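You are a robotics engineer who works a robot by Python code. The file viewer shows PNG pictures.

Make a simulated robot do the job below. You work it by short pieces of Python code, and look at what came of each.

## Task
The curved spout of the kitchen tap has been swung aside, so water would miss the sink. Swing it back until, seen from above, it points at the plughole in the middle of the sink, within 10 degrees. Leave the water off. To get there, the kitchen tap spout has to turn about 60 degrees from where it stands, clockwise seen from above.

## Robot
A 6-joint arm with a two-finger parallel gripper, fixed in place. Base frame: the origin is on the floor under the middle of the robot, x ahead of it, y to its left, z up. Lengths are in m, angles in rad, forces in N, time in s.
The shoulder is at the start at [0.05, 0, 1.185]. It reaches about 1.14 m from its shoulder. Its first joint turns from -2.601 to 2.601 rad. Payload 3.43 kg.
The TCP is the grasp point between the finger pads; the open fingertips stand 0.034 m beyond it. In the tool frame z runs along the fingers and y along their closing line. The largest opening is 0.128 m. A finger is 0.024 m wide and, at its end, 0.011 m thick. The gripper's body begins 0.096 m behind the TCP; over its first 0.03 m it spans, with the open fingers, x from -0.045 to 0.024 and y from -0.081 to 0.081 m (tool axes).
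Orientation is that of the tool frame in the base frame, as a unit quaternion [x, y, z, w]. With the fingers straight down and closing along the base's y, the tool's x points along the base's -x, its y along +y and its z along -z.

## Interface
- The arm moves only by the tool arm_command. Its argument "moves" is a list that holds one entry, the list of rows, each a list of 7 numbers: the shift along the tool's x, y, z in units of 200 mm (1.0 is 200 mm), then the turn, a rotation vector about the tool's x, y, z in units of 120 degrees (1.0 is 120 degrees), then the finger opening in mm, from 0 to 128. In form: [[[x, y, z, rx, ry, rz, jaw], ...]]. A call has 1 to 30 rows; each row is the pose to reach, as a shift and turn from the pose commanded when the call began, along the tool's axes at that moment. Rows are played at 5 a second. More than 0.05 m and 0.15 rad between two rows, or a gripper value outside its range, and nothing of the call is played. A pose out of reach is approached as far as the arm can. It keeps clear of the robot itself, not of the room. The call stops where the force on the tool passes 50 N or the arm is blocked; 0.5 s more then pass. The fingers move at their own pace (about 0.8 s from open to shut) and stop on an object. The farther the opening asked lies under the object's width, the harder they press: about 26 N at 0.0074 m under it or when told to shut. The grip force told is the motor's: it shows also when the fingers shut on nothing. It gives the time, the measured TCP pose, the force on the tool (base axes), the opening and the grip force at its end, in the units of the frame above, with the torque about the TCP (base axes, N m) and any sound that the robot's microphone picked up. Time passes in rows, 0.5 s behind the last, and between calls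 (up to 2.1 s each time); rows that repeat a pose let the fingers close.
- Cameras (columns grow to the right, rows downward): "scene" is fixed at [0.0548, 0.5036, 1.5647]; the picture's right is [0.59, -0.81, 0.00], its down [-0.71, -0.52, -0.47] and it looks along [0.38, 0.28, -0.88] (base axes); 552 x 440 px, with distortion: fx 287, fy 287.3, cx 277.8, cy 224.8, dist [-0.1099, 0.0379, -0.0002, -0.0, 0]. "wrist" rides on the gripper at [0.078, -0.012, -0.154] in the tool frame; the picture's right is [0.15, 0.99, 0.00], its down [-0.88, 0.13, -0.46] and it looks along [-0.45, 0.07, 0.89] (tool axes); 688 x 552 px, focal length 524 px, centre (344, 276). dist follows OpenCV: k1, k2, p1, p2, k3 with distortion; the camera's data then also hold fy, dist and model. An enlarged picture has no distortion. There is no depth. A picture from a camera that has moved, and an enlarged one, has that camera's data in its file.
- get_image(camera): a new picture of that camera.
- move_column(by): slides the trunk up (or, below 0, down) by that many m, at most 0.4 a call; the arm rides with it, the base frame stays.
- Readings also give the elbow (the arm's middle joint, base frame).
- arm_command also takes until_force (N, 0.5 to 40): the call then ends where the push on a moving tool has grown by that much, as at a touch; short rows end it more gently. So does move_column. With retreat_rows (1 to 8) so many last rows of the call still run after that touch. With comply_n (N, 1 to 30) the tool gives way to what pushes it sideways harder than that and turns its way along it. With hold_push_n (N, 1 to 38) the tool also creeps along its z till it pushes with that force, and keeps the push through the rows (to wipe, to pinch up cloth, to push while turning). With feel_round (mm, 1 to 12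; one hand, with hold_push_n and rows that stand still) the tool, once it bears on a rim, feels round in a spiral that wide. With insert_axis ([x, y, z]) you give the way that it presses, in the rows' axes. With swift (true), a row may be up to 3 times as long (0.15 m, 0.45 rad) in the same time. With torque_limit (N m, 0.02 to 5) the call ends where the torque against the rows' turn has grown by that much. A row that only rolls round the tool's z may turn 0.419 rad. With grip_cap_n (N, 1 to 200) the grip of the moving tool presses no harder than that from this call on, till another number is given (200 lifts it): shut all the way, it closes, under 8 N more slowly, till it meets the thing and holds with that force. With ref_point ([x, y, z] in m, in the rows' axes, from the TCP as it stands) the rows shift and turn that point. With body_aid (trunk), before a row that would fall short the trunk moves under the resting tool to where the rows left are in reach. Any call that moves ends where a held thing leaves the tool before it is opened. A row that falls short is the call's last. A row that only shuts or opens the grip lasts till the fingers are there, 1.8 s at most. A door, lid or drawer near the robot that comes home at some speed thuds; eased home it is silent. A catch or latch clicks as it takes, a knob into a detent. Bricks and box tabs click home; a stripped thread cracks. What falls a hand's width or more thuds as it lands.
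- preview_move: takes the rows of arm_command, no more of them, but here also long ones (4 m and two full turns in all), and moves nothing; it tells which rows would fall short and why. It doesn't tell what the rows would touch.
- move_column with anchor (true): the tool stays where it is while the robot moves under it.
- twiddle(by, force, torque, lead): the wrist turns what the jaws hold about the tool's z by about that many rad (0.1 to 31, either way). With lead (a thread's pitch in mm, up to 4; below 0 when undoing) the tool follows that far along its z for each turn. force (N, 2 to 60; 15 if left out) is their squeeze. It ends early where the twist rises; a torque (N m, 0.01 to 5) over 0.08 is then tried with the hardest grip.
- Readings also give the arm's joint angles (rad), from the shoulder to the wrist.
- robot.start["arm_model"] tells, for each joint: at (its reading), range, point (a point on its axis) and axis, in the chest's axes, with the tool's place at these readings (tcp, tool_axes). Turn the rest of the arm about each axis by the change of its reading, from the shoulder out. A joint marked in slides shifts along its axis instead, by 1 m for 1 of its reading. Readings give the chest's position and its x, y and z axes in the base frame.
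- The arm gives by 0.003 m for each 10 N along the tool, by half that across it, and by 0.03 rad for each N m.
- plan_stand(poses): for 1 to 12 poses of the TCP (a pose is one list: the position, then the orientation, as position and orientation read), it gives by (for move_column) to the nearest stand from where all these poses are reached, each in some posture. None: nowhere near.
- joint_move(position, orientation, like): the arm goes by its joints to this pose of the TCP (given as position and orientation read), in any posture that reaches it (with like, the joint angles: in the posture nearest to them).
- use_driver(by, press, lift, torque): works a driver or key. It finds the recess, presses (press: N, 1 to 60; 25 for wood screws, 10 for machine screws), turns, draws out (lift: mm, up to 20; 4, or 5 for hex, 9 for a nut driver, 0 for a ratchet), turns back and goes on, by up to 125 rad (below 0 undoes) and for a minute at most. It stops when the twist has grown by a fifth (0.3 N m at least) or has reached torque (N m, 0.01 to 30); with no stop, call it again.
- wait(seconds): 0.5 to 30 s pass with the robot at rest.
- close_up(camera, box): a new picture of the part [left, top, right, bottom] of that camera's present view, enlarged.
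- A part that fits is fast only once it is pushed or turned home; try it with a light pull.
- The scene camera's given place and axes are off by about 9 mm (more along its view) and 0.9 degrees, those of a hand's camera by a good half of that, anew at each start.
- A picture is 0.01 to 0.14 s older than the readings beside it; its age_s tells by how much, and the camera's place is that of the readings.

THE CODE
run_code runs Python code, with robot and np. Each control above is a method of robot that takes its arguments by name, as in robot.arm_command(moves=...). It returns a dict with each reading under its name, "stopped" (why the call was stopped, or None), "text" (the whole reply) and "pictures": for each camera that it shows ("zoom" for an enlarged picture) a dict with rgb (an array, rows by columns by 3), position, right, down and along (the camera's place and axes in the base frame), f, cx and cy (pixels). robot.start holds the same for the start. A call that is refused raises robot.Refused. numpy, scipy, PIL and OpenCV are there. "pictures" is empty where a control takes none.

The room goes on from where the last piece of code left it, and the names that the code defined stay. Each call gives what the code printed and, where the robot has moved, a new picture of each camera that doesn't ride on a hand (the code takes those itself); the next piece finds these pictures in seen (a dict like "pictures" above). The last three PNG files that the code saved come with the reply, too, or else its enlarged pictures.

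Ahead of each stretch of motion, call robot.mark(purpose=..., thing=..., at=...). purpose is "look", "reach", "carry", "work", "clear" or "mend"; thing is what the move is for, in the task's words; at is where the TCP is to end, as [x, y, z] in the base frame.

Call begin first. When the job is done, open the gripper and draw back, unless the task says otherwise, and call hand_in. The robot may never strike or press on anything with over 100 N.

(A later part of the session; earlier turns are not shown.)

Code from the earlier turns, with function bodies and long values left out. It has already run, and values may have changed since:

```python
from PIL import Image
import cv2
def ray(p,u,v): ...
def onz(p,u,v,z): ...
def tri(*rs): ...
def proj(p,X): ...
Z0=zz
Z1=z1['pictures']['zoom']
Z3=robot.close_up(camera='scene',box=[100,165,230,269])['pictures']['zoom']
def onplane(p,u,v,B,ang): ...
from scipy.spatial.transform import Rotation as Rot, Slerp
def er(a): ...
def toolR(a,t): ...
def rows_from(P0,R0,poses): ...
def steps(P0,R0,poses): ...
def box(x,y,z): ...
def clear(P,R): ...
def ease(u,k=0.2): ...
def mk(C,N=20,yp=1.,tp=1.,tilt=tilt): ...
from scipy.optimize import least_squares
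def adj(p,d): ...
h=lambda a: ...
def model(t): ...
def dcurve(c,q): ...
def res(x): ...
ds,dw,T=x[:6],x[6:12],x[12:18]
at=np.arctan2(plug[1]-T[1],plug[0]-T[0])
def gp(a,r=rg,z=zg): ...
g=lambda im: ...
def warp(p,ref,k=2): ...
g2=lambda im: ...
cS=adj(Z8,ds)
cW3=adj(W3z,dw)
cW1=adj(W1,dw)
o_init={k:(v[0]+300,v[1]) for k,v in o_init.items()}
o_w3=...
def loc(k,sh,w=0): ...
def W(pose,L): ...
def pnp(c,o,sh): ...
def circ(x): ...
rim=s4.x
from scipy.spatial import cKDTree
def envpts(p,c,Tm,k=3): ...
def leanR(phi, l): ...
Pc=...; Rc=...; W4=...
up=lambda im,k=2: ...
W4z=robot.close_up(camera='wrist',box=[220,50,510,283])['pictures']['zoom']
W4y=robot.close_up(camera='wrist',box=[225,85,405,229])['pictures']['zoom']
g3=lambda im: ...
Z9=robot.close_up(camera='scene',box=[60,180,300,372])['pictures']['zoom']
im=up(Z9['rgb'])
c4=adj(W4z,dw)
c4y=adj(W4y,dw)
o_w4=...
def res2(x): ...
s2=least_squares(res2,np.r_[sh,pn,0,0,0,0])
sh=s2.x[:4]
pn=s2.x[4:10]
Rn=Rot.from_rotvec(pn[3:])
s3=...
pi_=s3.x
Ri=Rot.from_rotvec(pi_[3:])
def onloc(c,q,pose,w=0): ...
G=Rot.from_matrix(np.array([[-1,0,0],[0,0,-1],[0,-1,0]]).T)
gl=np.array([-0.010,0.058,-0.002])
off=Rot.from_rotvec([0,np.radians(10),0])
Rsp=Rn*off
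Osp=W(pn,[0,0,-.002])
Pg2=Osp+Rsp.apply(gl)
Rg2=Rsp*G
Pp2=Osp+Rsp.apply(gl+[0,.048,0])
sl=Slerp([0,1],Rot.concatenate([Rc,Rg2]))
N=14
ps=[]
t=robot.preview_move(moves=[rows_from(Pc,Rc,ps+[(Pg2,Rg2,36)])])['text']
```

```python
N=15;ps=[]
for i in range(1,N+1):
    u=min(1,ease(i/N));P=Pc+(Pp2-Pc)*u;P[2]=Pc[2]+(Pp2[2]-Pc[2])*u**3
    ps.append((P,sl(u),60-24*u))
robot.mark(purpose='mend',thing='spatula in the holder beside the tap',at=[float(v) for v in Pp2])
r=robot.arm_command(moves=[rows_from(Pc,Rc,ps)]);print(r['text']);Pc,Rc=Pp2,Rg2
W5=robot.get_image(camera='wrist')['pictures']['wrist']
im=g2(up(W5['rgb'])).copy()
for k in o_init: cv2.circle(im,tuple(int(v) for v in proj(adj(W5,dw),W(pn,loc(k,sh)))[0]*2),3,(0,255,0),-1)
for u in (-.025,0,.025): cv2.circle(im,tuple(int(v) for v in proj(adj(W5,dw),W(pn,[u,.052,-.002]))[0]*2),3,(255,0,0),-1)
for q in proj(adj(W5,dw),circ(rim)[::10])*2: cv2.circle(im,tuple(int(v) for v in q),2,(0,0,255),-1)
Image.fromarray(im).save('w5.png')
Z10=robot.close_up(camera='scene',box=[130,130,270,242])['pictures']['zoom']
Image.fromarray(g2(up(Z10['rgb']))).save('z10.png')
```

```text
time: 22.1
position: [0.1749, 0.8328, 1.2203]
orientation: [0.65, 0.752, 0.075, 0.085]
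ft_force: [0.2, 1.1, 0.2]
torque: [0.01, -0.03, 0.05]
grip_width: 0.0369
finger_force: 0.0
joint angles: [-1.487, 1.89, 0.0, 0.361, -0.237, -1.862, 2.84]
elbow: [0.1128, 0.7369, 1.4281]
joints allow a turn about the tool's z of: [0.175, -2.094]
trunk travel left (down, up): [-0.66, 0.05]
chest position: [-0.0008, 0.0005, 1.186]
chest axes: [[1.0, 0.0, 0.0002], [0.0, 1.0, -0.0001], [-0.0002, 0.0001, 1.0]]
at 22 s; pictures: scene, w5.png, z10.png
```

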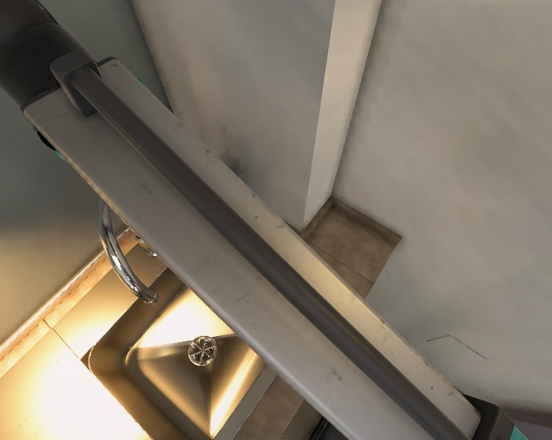

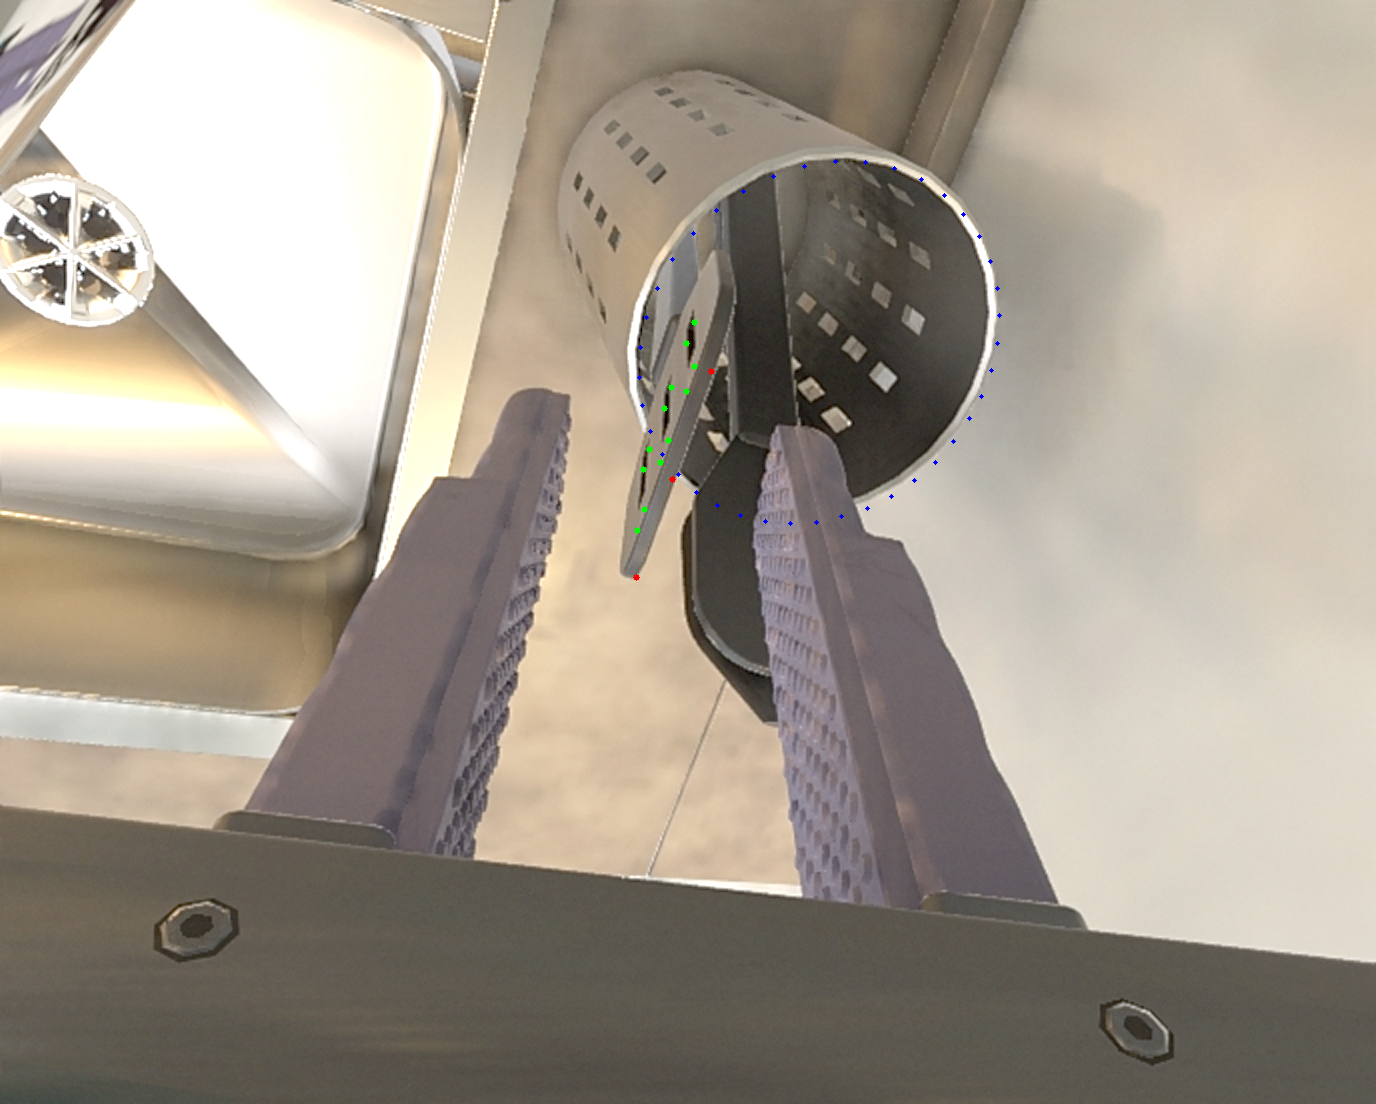

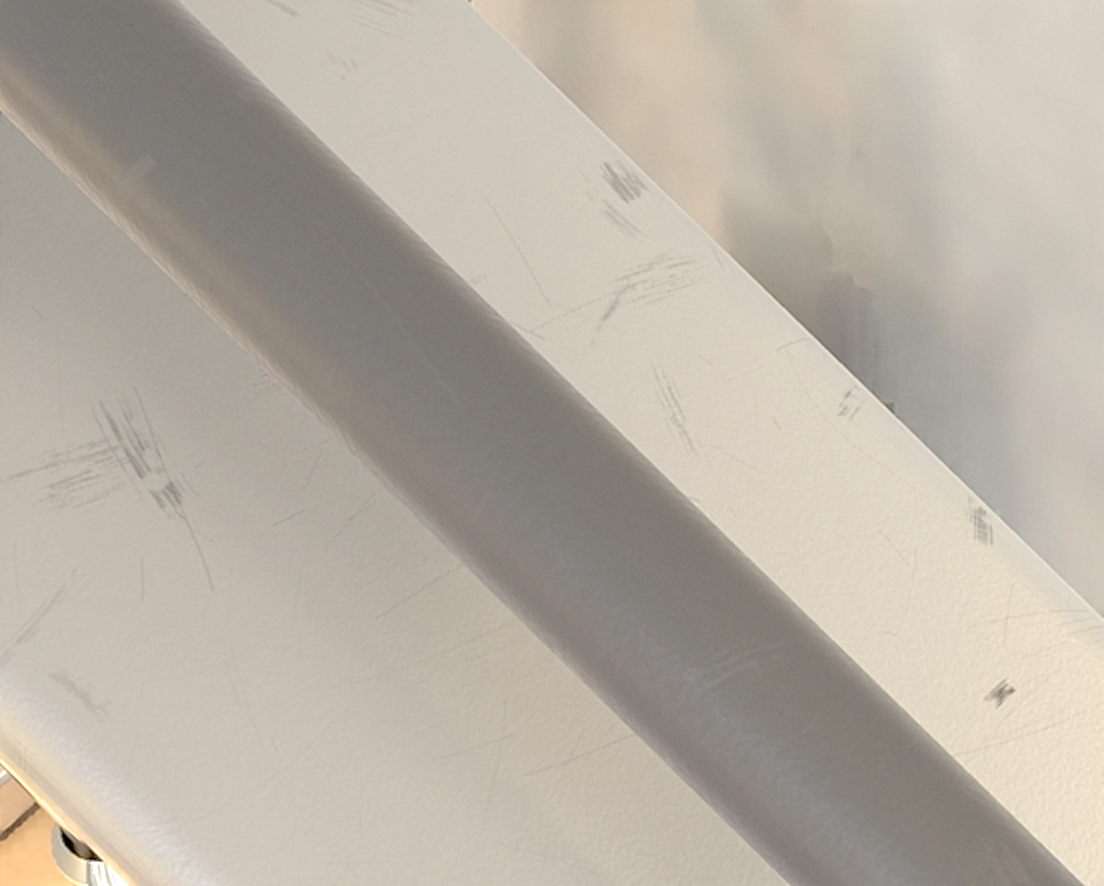

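```python
c5=adj(W5,dw)
print('plug',tri(ray(c5,*h((72,252))),ray(cW1,*h((1149,55))),ray(adj(Z1,ds),297,272)))
print('B neck left',tri(ray(c5,*h((738,436))),ray(c4y,*h((765,448)))))
print('B corner',tri(ray(c5,*h((694,500))),ray(c4y,*h((745,262))),ray(cS,*h((655,628)))))
ps=[(Pc+(Pg2-Pc)*ease(i/5,.3),Rc,36-2*i) for i in range(1,6)]+[(Pg2,Rc,0)]
robot.mark(purpose='mend',thing='spatula in the holder beside the tap',at=[float(v) for v in Pg2])
r=robot.arm_command(moves=[rows_from(Pc,Rc,ps)],grip_cap_n=20);print(r['text']);Pc=Pg2
W6=robot.get_image(camera='wrist')['pictures']['wrist']
def show(Wp,pose,name):
    im=g2(up(Wp['rgb'])).copy();c=adj(Wp,dw)
    ol=[(-.011,-.218),(-.011,-.032),(-.035,-.002),(-.035,.042),(-.025,.052),(.025,.052),(.035,.042),(.035,-.002),(.011,-.032),(.011,-.218)]
    cv2.polylines(im,[(proj(c,W(pose,[[a,b,0] for a,b in ol]))*2).astype(np.int32)],True,(0,255,0),1)
    for q in proj(c,circ(rim)[::10])*2: cv2.circle(im,tuple(int(v) for v in q),2,(0,0,255),-1)
    Image.fromarray(im).save(name)
def held(P,R):
    Rs=R*G.inv();return np.r_[P-Rs.apply(gl),Rs.as_rotvec()]
show(W6,held(Pc,Rc),'w6.png')
```

```text
plug (array([-0.0215,  0.7069,  0.7463]), [np.float64(0.0015985263129661572), np.float64(0.0005472535569433841), np.float64(0.0011527017490859663)])
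B neck left (array([0.2402, 0.8022, 1.0745]), [np.float64(0.0003286104929066174), np.float64(0.0003286104929067782)])
B corner (array([0.2247, 0.7885, 1.0979]), [np.float64(0.0008829752533810035), np.float64(0.00100885827701381), np.float64(0.0015544893816571285)])
time: 24.6
position: [0.1873, 0.8345, 1.1753]
orientation: [0.649, 0.752, 0.076, 0.087]
ft_force: [1.5, -0.2, 0.7]
torque: [-0.03, -0.15, 0.03]
grip_width: 0.0029
finger_force: 19.3
joint angles: [-1.475, 1.838, 0.0, 0.349, -0.237, -1.808, 2.84]
elbow: [0.1214, 0.7385, 1.3902]
joints allow a turn about the tool's z of: [0.175, -2.443]
trunk travel left (down, up): [-0.66, 0.05]
chest position: [-0.0008, 0.0004, 1.186]
chest axes: [[1.0, 0.0, 0.0002], [0.0, 1.0, 0.0], [-0.0002, 0.0, 1.0]]
at 25 s; pictures: scene, w6.png
```

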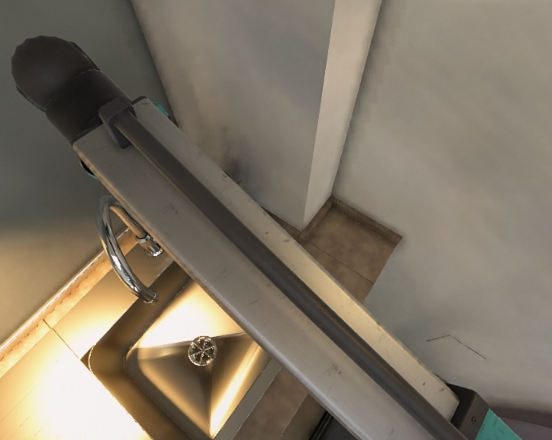

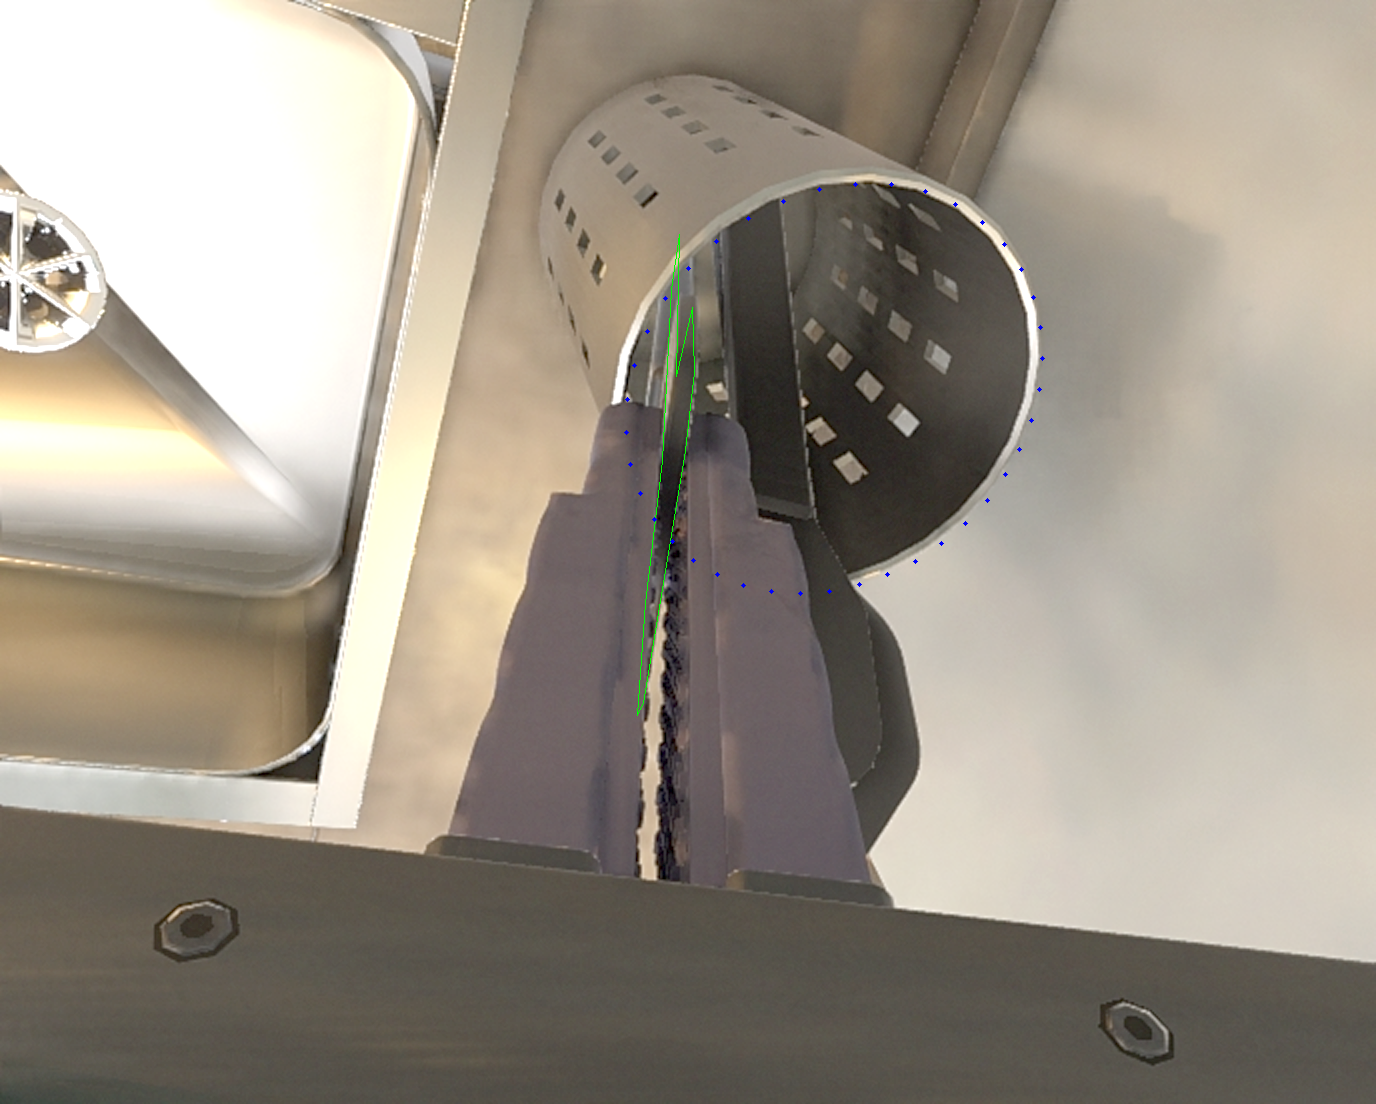

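```python
hp=held(Pc,Rc);LF=-0.217;LR=-0.04
F0=W(hp,[0,LF,0]);M0=W(hp,[0,LR,0]);n0=Rot.from_rotvec(hp[3:]).apply([0,0,1]);y0=np.arctan2(n0[1],n0[0]);print(F0,M0,np.degrees(y0))
def sp(F,Mxy,yaw):
    d=np.array([*(Mxy-F[:2]),0]);d[2]=np.sqrt((LR-LF)**2-d@d);v=d/np.linalg.norm(d)
    n=er(yaw);n[2]=-(n@v)/v[2];n/=np.linalg.norm(n)
    R=Rot.from_matrix(np.stack([np.cross(v,n),v,n],1));return np.r_[F-LF*v,R.as_rotvec()]
def tcp(p): return W(p,gl),Rot.from_rotvec(p[3:])*G
fb=np.array([.2534,.8816,.912]);nb=np.array([.2402,.8022,1.0745]);vb=(nb-fb)/np.linalg.norm(nb-fb);ub=np.array([1,0,0])-vb*vb[0];ub/=np.linalg.norm(ub);wb=np.cross(ub,vb)
Bp=[fb+(nb-fb)*a+ub*b+wb*c for a in np.linspace(0,1,90) for b in np.linspace(-.001,.021,10) for c in np.linspace(0,.024,10)]
Bp+=[nb+ub*(.01+b*min(.026,.011+a*.55))+vb*a+wb*.004 for a in np.linspace(0,.085,40) for b in np.linspace(-1,1,25)]
Bt=cKDTree(Bp)
Sh=np.array([[a,b,c] for a in np.linspace(-.0105,.0105,5) for b in np.linspace(LF,-.032,70) for c in(-.0055,0,.0055)])
Sb=np.array([[a*min(.035,.011+(b+.032)*.8),b,.002] for a in np.linspace(-1,1,20) for b in np.linspace(-.032,.052,30)])
Fg=box((-.012,.012),(-.014,.014),(0,.034))
def chk(p):
    Hh=W(p,Sh);P,R=tcp(p)
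    return np.array([.0545-np.hypot(*(Hh[Hh[:,2]<1.082,:2]-[.255,.834]).T).max(),Bt.query(Hh)[0].min(),Bt.query(W(p,Sb))[0].min(),Bt.query(R.apply(Fg)+P)[0].min()])
F1=np.array([.230,.836,F0[2]+.0005]);M1=np.array([.2275,.8025]);y1=np.radians(-99)
N=16;ps=[]
for i in range(1,N+1):
    u=min(1,ease(i/N));bz=lambda a,b,c:(1-u)**2*a+2*u*(1-u)*b+u*u*c
    p_=sp(bz(F0,np.array([.228,.826,F0[2]+.009]),F1),bz(M0[:2],np.array([.226,.832]),M1),y0+(y1-y0)*(1-(1-u)**1.3))
    ps.append((*tcp(p_),0));print(ps[-1][0],chk(p_),clear(*ps[-1][:2])[0])
pf=p_
print('to start',np.degrees((Rot.from_rotvec(pf[3:])*Ri.inv()).magnitude()),[np.linalg.norm(W(pf,[0,v,0])-W(pi_,[0,v,-.002])) for v in (LF,-.08,.052)])
t=robot.preview_move(moves=[rows_from(Pc,Rc,ps)])['text'];print(t,steps(Pc,Rc,ps))
```

```text
[0.2513 0.8241 0.9077] [0.211  0.8245 1.0801] -171.5959426713643
[0.188  0.8349 1.1757] [0.003  0.0035 0.0191 0.0567] 0.069
[0.19   0.8354 1.1771] [0.0045 0.0049 0.0177 0.0575] 0.067
[0.1932 0.8358 1.1792] [0.0053 0.0049 0.017  0.0579] 0.065
[0.1969 0.8356 1.1815] [0.0067 0.0043 0.0188 0.0564] 0.064
[0.2002 0.8345 1.1833] [0.008  0.0041 0.0208 0.0539] 0.06
[0.2032 0.8325 1.1847] [0.0088 0.004  0.0224 0.0511] 0.056
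[0.2059 0.8297 1.1857] [0.0097 0.0042 0.0234 0.048 ] 0.054
[0.2084 0.8261 1.1863] [0.0102 0.0046 0.0239 0.0445] 0.053
[0.2105 0.8217 1.1865] [0.0104 0.0041 0.0234 0.0407] 0.054
[0.2122 0.8165 1.1862] [0.0102 0.0038 0.0216 0.0365] 0.056
[0.2137 0.8106 1.1854] [0.0094 0.0034 0.0192 0.0318] 0.059
[0.2149 0.804  1.1841] [0.0082 0.0031 0.0163 0.0265] 0.062
[0.2157 0.7967 1.1822] [0.0061 0.0026 0.0126 0.0205] 0.066
[0.2161 0.7906 1.1802] [0.0043 0.002  0.0093 0.0152] 0.069
[0.2162 0.7868 1.1789] [0.0026 0.0009 0.007  0.0119] 0.07
[0.2162 0.7855 1.1784] [0.0022 0.0007 0.0062 0.0107] 0.071
to start 4.15558024258727 [np.float64(0.02485308700238298), np.float64(0.030509049615082964), np.float64(0.03664355832705772)]
every row is in reach (np.float64(0.0075367599151679576), 0.12584357310801408)
at 25 s; pictures: scene
```

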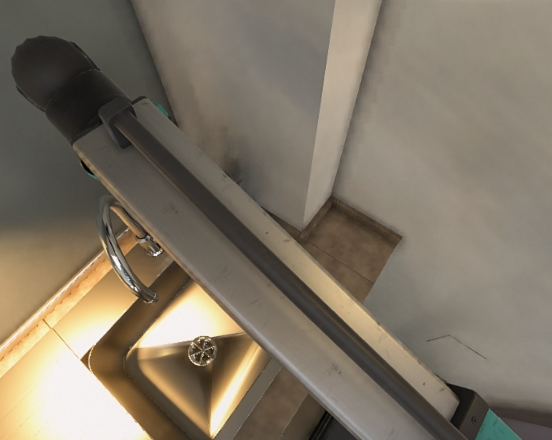

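```python
robot.mark(purpose='mend',thing='spatula in the holder beside the tap',at=[float(v) for v in ps[-1][0]])
r=robot.arm_command(moves=[rows_from(Pc,Rc,ps)],until_force=6);print(r['text'])
if not r['stopped']:Pc,Rc=ps[-1][:2]
W7=robot.get_image(camera='wrist')['pictures']['wrist']
show(W7,held(np.array(r['position']),Rot.from_quat(r['orientation'])),'w7.png')
Z11=robot.close_up(camera='scene',box=[160,152,252,226])['pictures']['zoom']
Image.fromarray(g2(up(Z11['rgb']))).save('z11.png')
```

```text
time: 28.7
position: [0.2165, 0.784, 1.1782]
orientation: [0.076, 0.993, 0.095, 0.0]
ft_force: [0.0, 0.3, 0.1]
torque: [0.05, 0.07, 0.03]
grip_width: 0.0029
finger_force: 18.8
joint angles: [-1.353, 1.871, 0.0, 0.272, 0.028, -1.682, 1.511]
elbow: [0.1936, 0.6448, 1.3883]
joints allow a turn about the tool's z of: [1.396, -4.363]
trunk travel left (down, up): [-0.66, 0.05]
chest position: [-0.0008, 0.0005, 1.186]
chest axes: [[1.0, 0.0, 0.0002], [0.0, 1.0, -0.0001], [-0.0002, 0.0001, 1.0]]
at 29 s; pictures: scene, w7.png, z11.png
```

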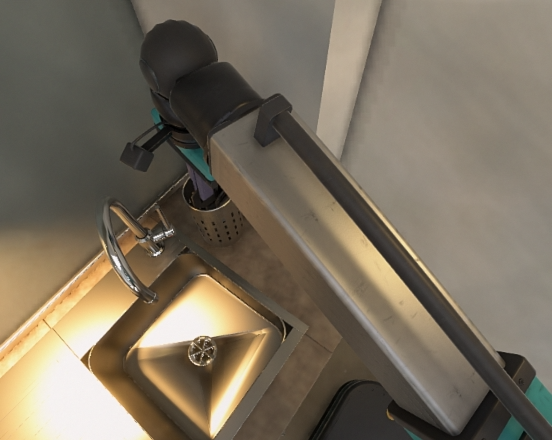

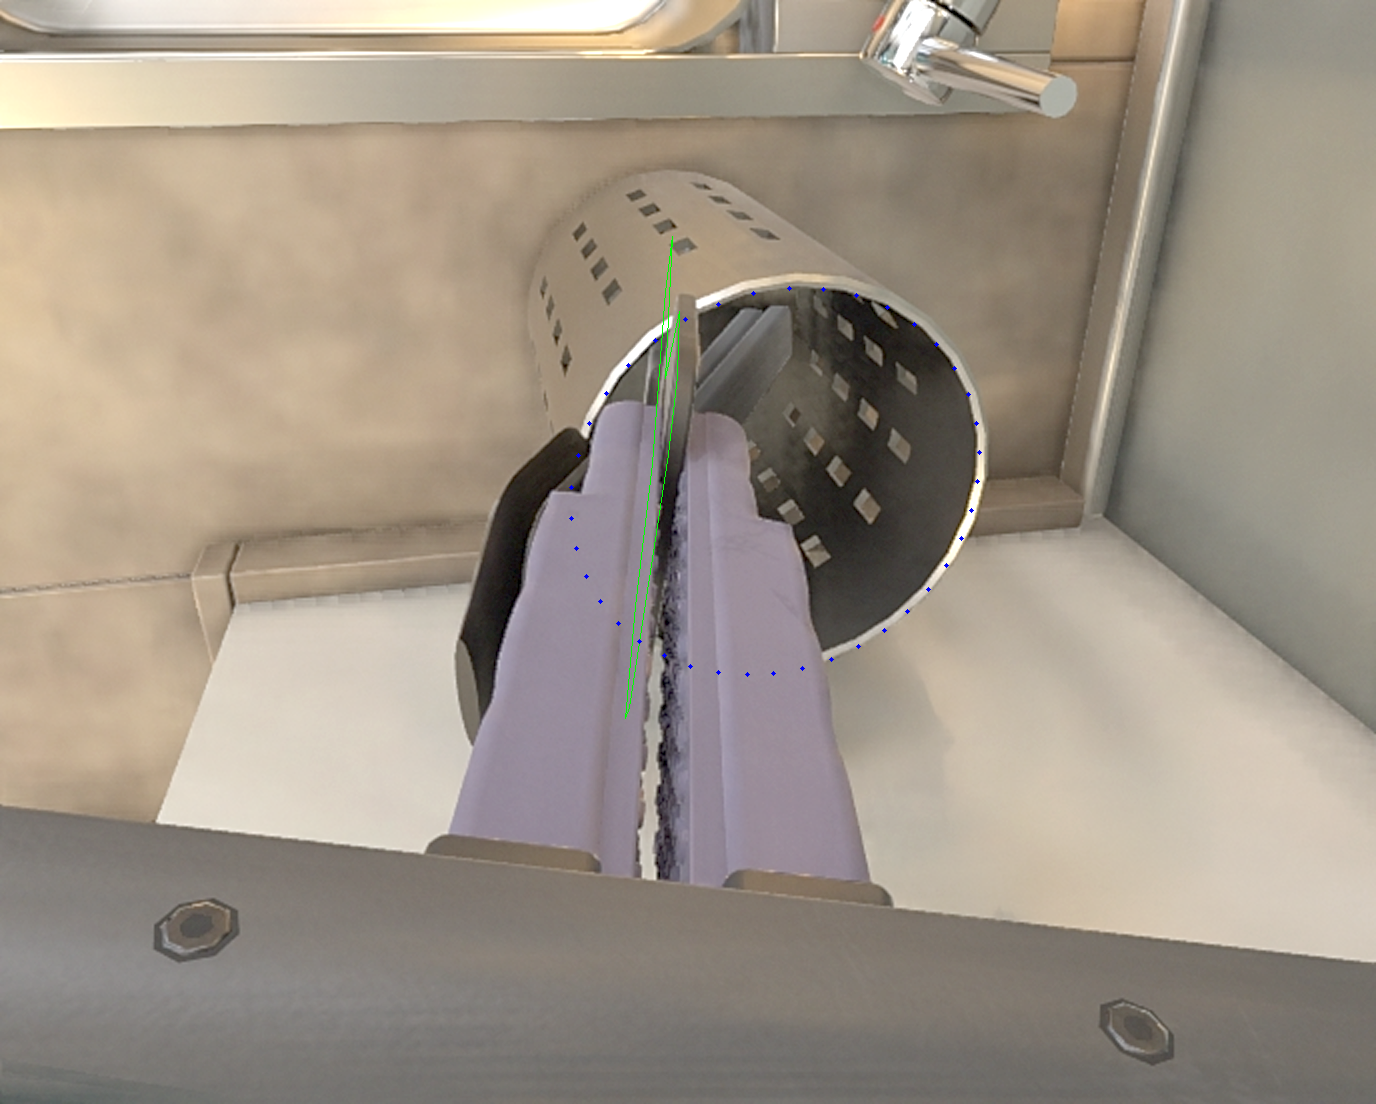

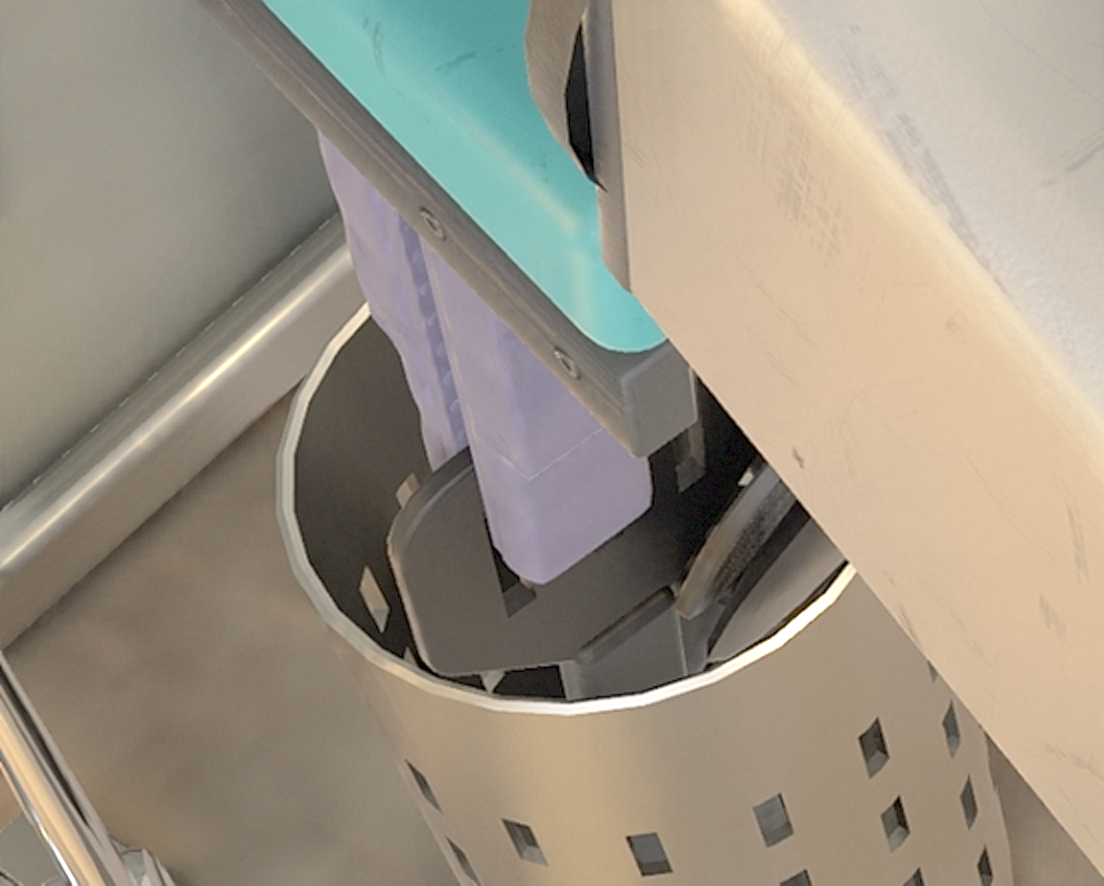

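```python
zt=Rc.apply([0,0,1])
ps=[(Pc,Rc,16)]+[(Pc-zt*d,Rc,j) for d,j in((.005,16),(.016,20),(.032,20),(.05,20),(.062,20))]
robot.mark(purpose='clear',thing='spatula in the holder beside the tap',at=[float(v) for v in ps[-1][0]])
r=robot.arm_command(moves=[rows_from(Pc,Rc,ps)]);print(r['text']);Pc=ps[-1][0]
W8=robot.get_image(camera='wrist')['pictures']['wrist']
show(W8,pf,'w8.png')
Z12=robot.close_up(camera='scene',box=[160,152,252,226])['pictures']['zoom']
Image.fromarray(g2(up(Z12['rgb']))).save('z12.png')
```

```text
time: 30.7
position: [0.2164, 0.773, 1.2396]
orientation: [0.076, 0.993, 0.096, 0.0]
ft_force: [0.9, -0.2, -0.2]
torque: [-0.01, -0.01, 0.04]
grip_width: 0.0199
finger_force: 0.0
joint angles: [-1.349, 1.95, 0.0, 0.281, 0.03, -1.759, 1.511]
elbow: [0.1921, 0.6386, 1.4404]
joints allow a turn about the tool's z of: [1.396, -4.363]
trunk travel left (down, up): [-0.66, 0.05]
chest position: [-0.0008, 0.0005, 1.186]
chest axes: [[1.0, 0.0, 0.0002], [0.0, 1.0, -0.0001], [-0.0002, 0.0001, 1.0]]
at 31 s; pictures: scene, w8.png, z12.png
```

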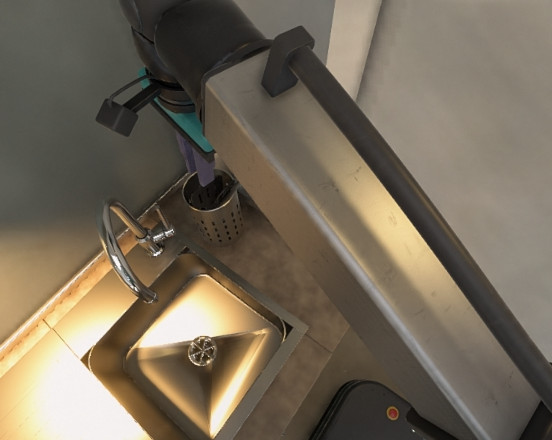

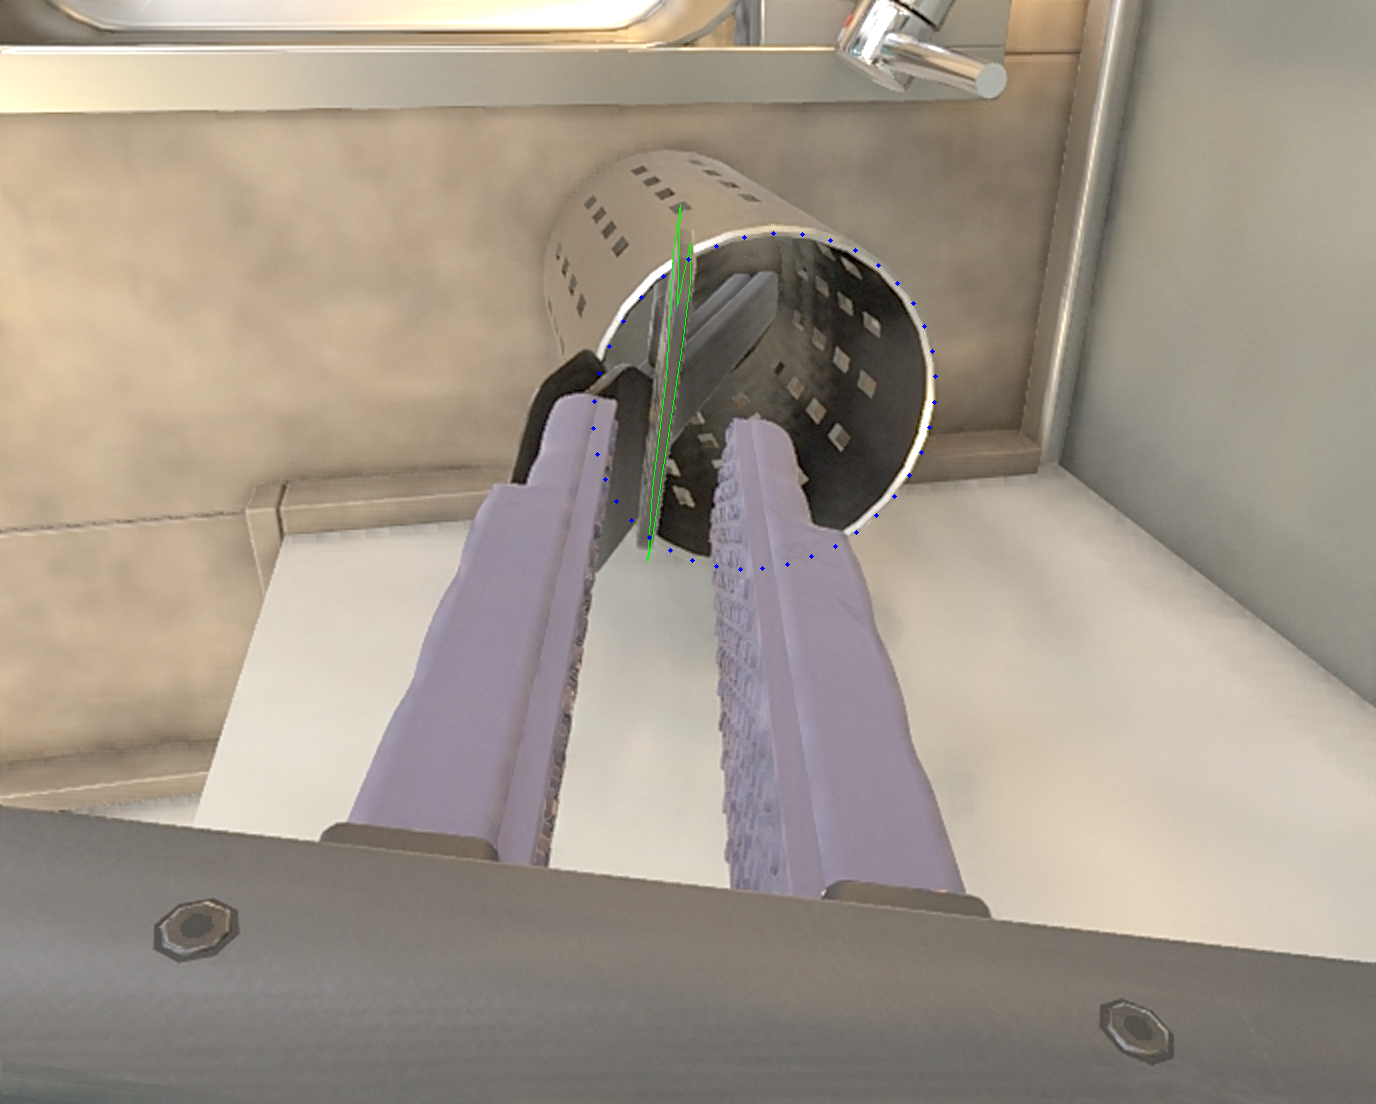

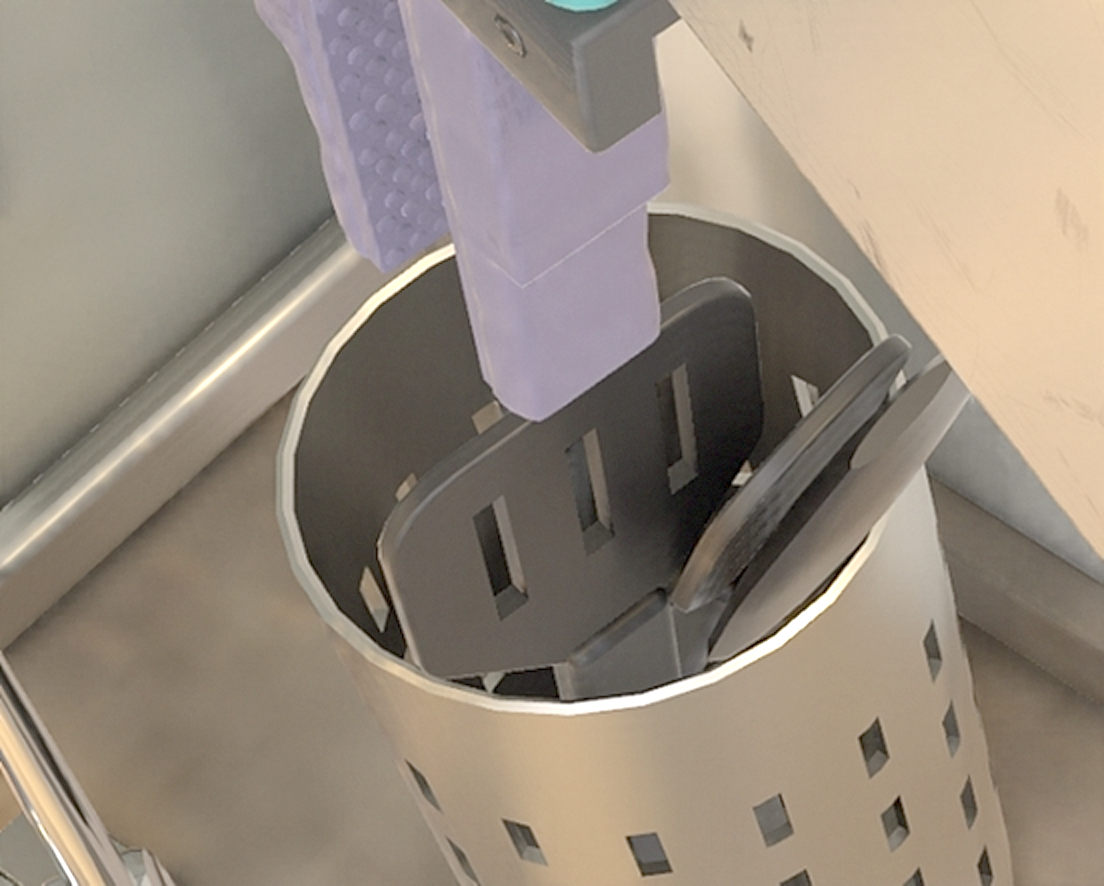

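```python
o_f={(-1,-1,1):(472,517),(-1,1,1):(503,495),(-1,1,0):(528,598),(-1,-1,0):(499,619),(0,-1,1):(565,450),(0,1,1):(595,428),(0,1,0):(613,536),(0,-1,0):(586,556),(1,-1,1):(656,384),(1,1,1):(685,364),(1,1,0):(697,475),(1,-1,0):(671,494)}
s5=least_squares(lambda p:np.concatenate([proj(cS,W(p,loc(k,sh)))[0]-h(v) for k,v in o_f.items()]),pf)
print('spatula vs start',s5.cost,s5.x[:3],np.degrees((Rot.from_rotvec(s5.x[3:])*Ri.inv()).magnitude()),[round(np.linalg.norm(W(s5.x,[0,v,0])-W(pi_,[0,v,0])),3) for v in (LF,-.08,.052)])
Pe=np.array([0.235,0.60,1.245]);N=8
ps=[(Pc+(Pe-Pc)*ease(i/N),Rc,20+100*min(1,ease(i/N))) for i in range(1,N+1)]
t=robot.preview_move(moves=[rows_from(Pc,Rc,ps)])['text'];print(t,np.array([clear(P,R) for P,R,_ in ps]).min(0))
if t.startswith('every row'):
    robot.mark(purpose='clear',thing='kitchen tap spout',at=[float(v) for v in Pe])
    r=robot.arm_command(moves=[rows_from(Pc,Rc,ps)]);print(r['text']);Pc=Pe
Z13=robot.close_up(camera='scene',box=[50,150,330,374])['pictures']['zoom']
im=up(Z13['rgb'])
for da,c in((0,(0,255,0)),(10,(255,0,0)),(-10,(255,0,0))):
    T2=T.copy();T2[2]=at+np.radians(da)
    for q in proj(adj(Z13,ds),model(T2)[104::8])*2: cv2.circle(im,tuple(int(v) for v in q),2,c,-1)
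Image.fromarray(im).save('z13.png')
Z14=robot.close_up(camera='scene',box=[90,150,270,294])['pictures']['zoom']
Image.fromarray(g(up(np.hstack([Z0['rgb'],Z14['rgb']]),1.5))).save('cmp.png')
```

```text
spatula vs start 0.6682260549853621 [0.2249 0.7933 1.1196] 4.862259732865954 [np.float64(0.026), np.float64(0.032), np.float64(0.039)]
every row is in reach [0.052 0.216 1.536 1.191]
time: 32.8
position: [0.2341, 0.6007, 1.2446]
orientation: [0.076, 0.993, 0.095, 0.002]
ft_force: [0.7, -0.6, 0.2]
torque: [0.0, 0.03, 0.0]
grip_width: 0.1195
finger_force: 0.0
joint angles: [-1.255, 2.047, 0.0, 0.134, 0.044, -1.859, 1.424]
elbow: [0.204, 0.4693, 1.4396]
joints allow a turn about the tool's z of: [1.571, -0.524]
trunk travel left (down, up): [-0.66, 0.05]
chest position: [-0.0009, 0.0004, 1.186]
chest axes: [[1.0, 0.0, 0.0002], [0.0, 1.0, 0.0], [-0.0002, 0.0, 1.0]]
at 33 s; pictures: scene, z13.png, cmp.png
```

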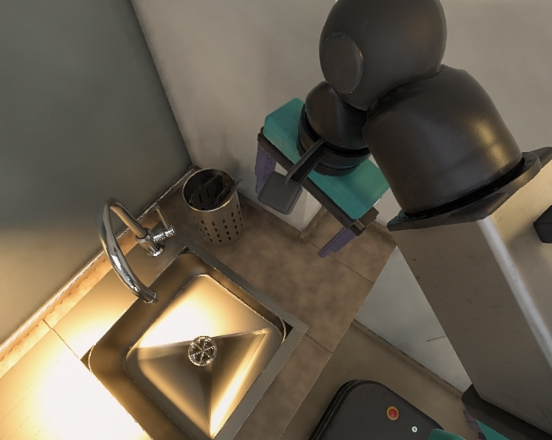

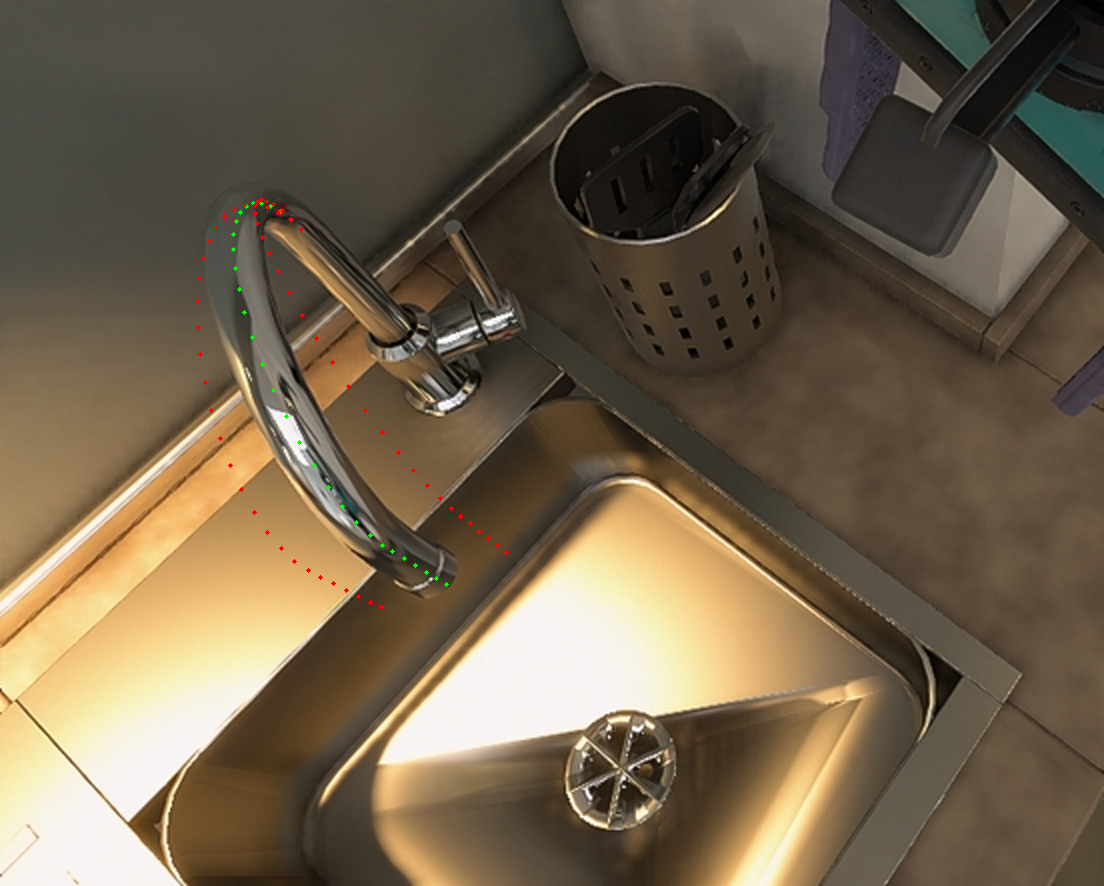

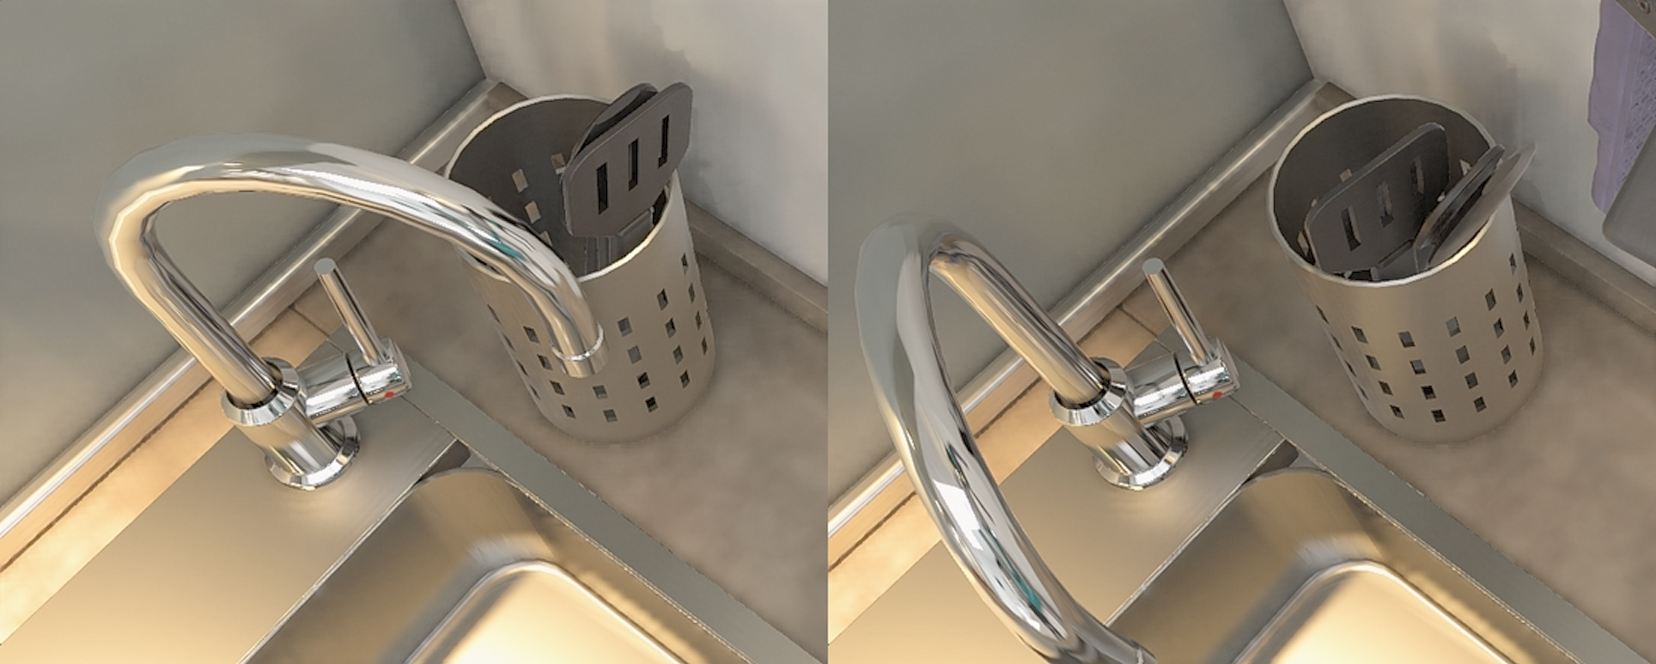

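Request:
hand_in()

```text
Handed in.
```

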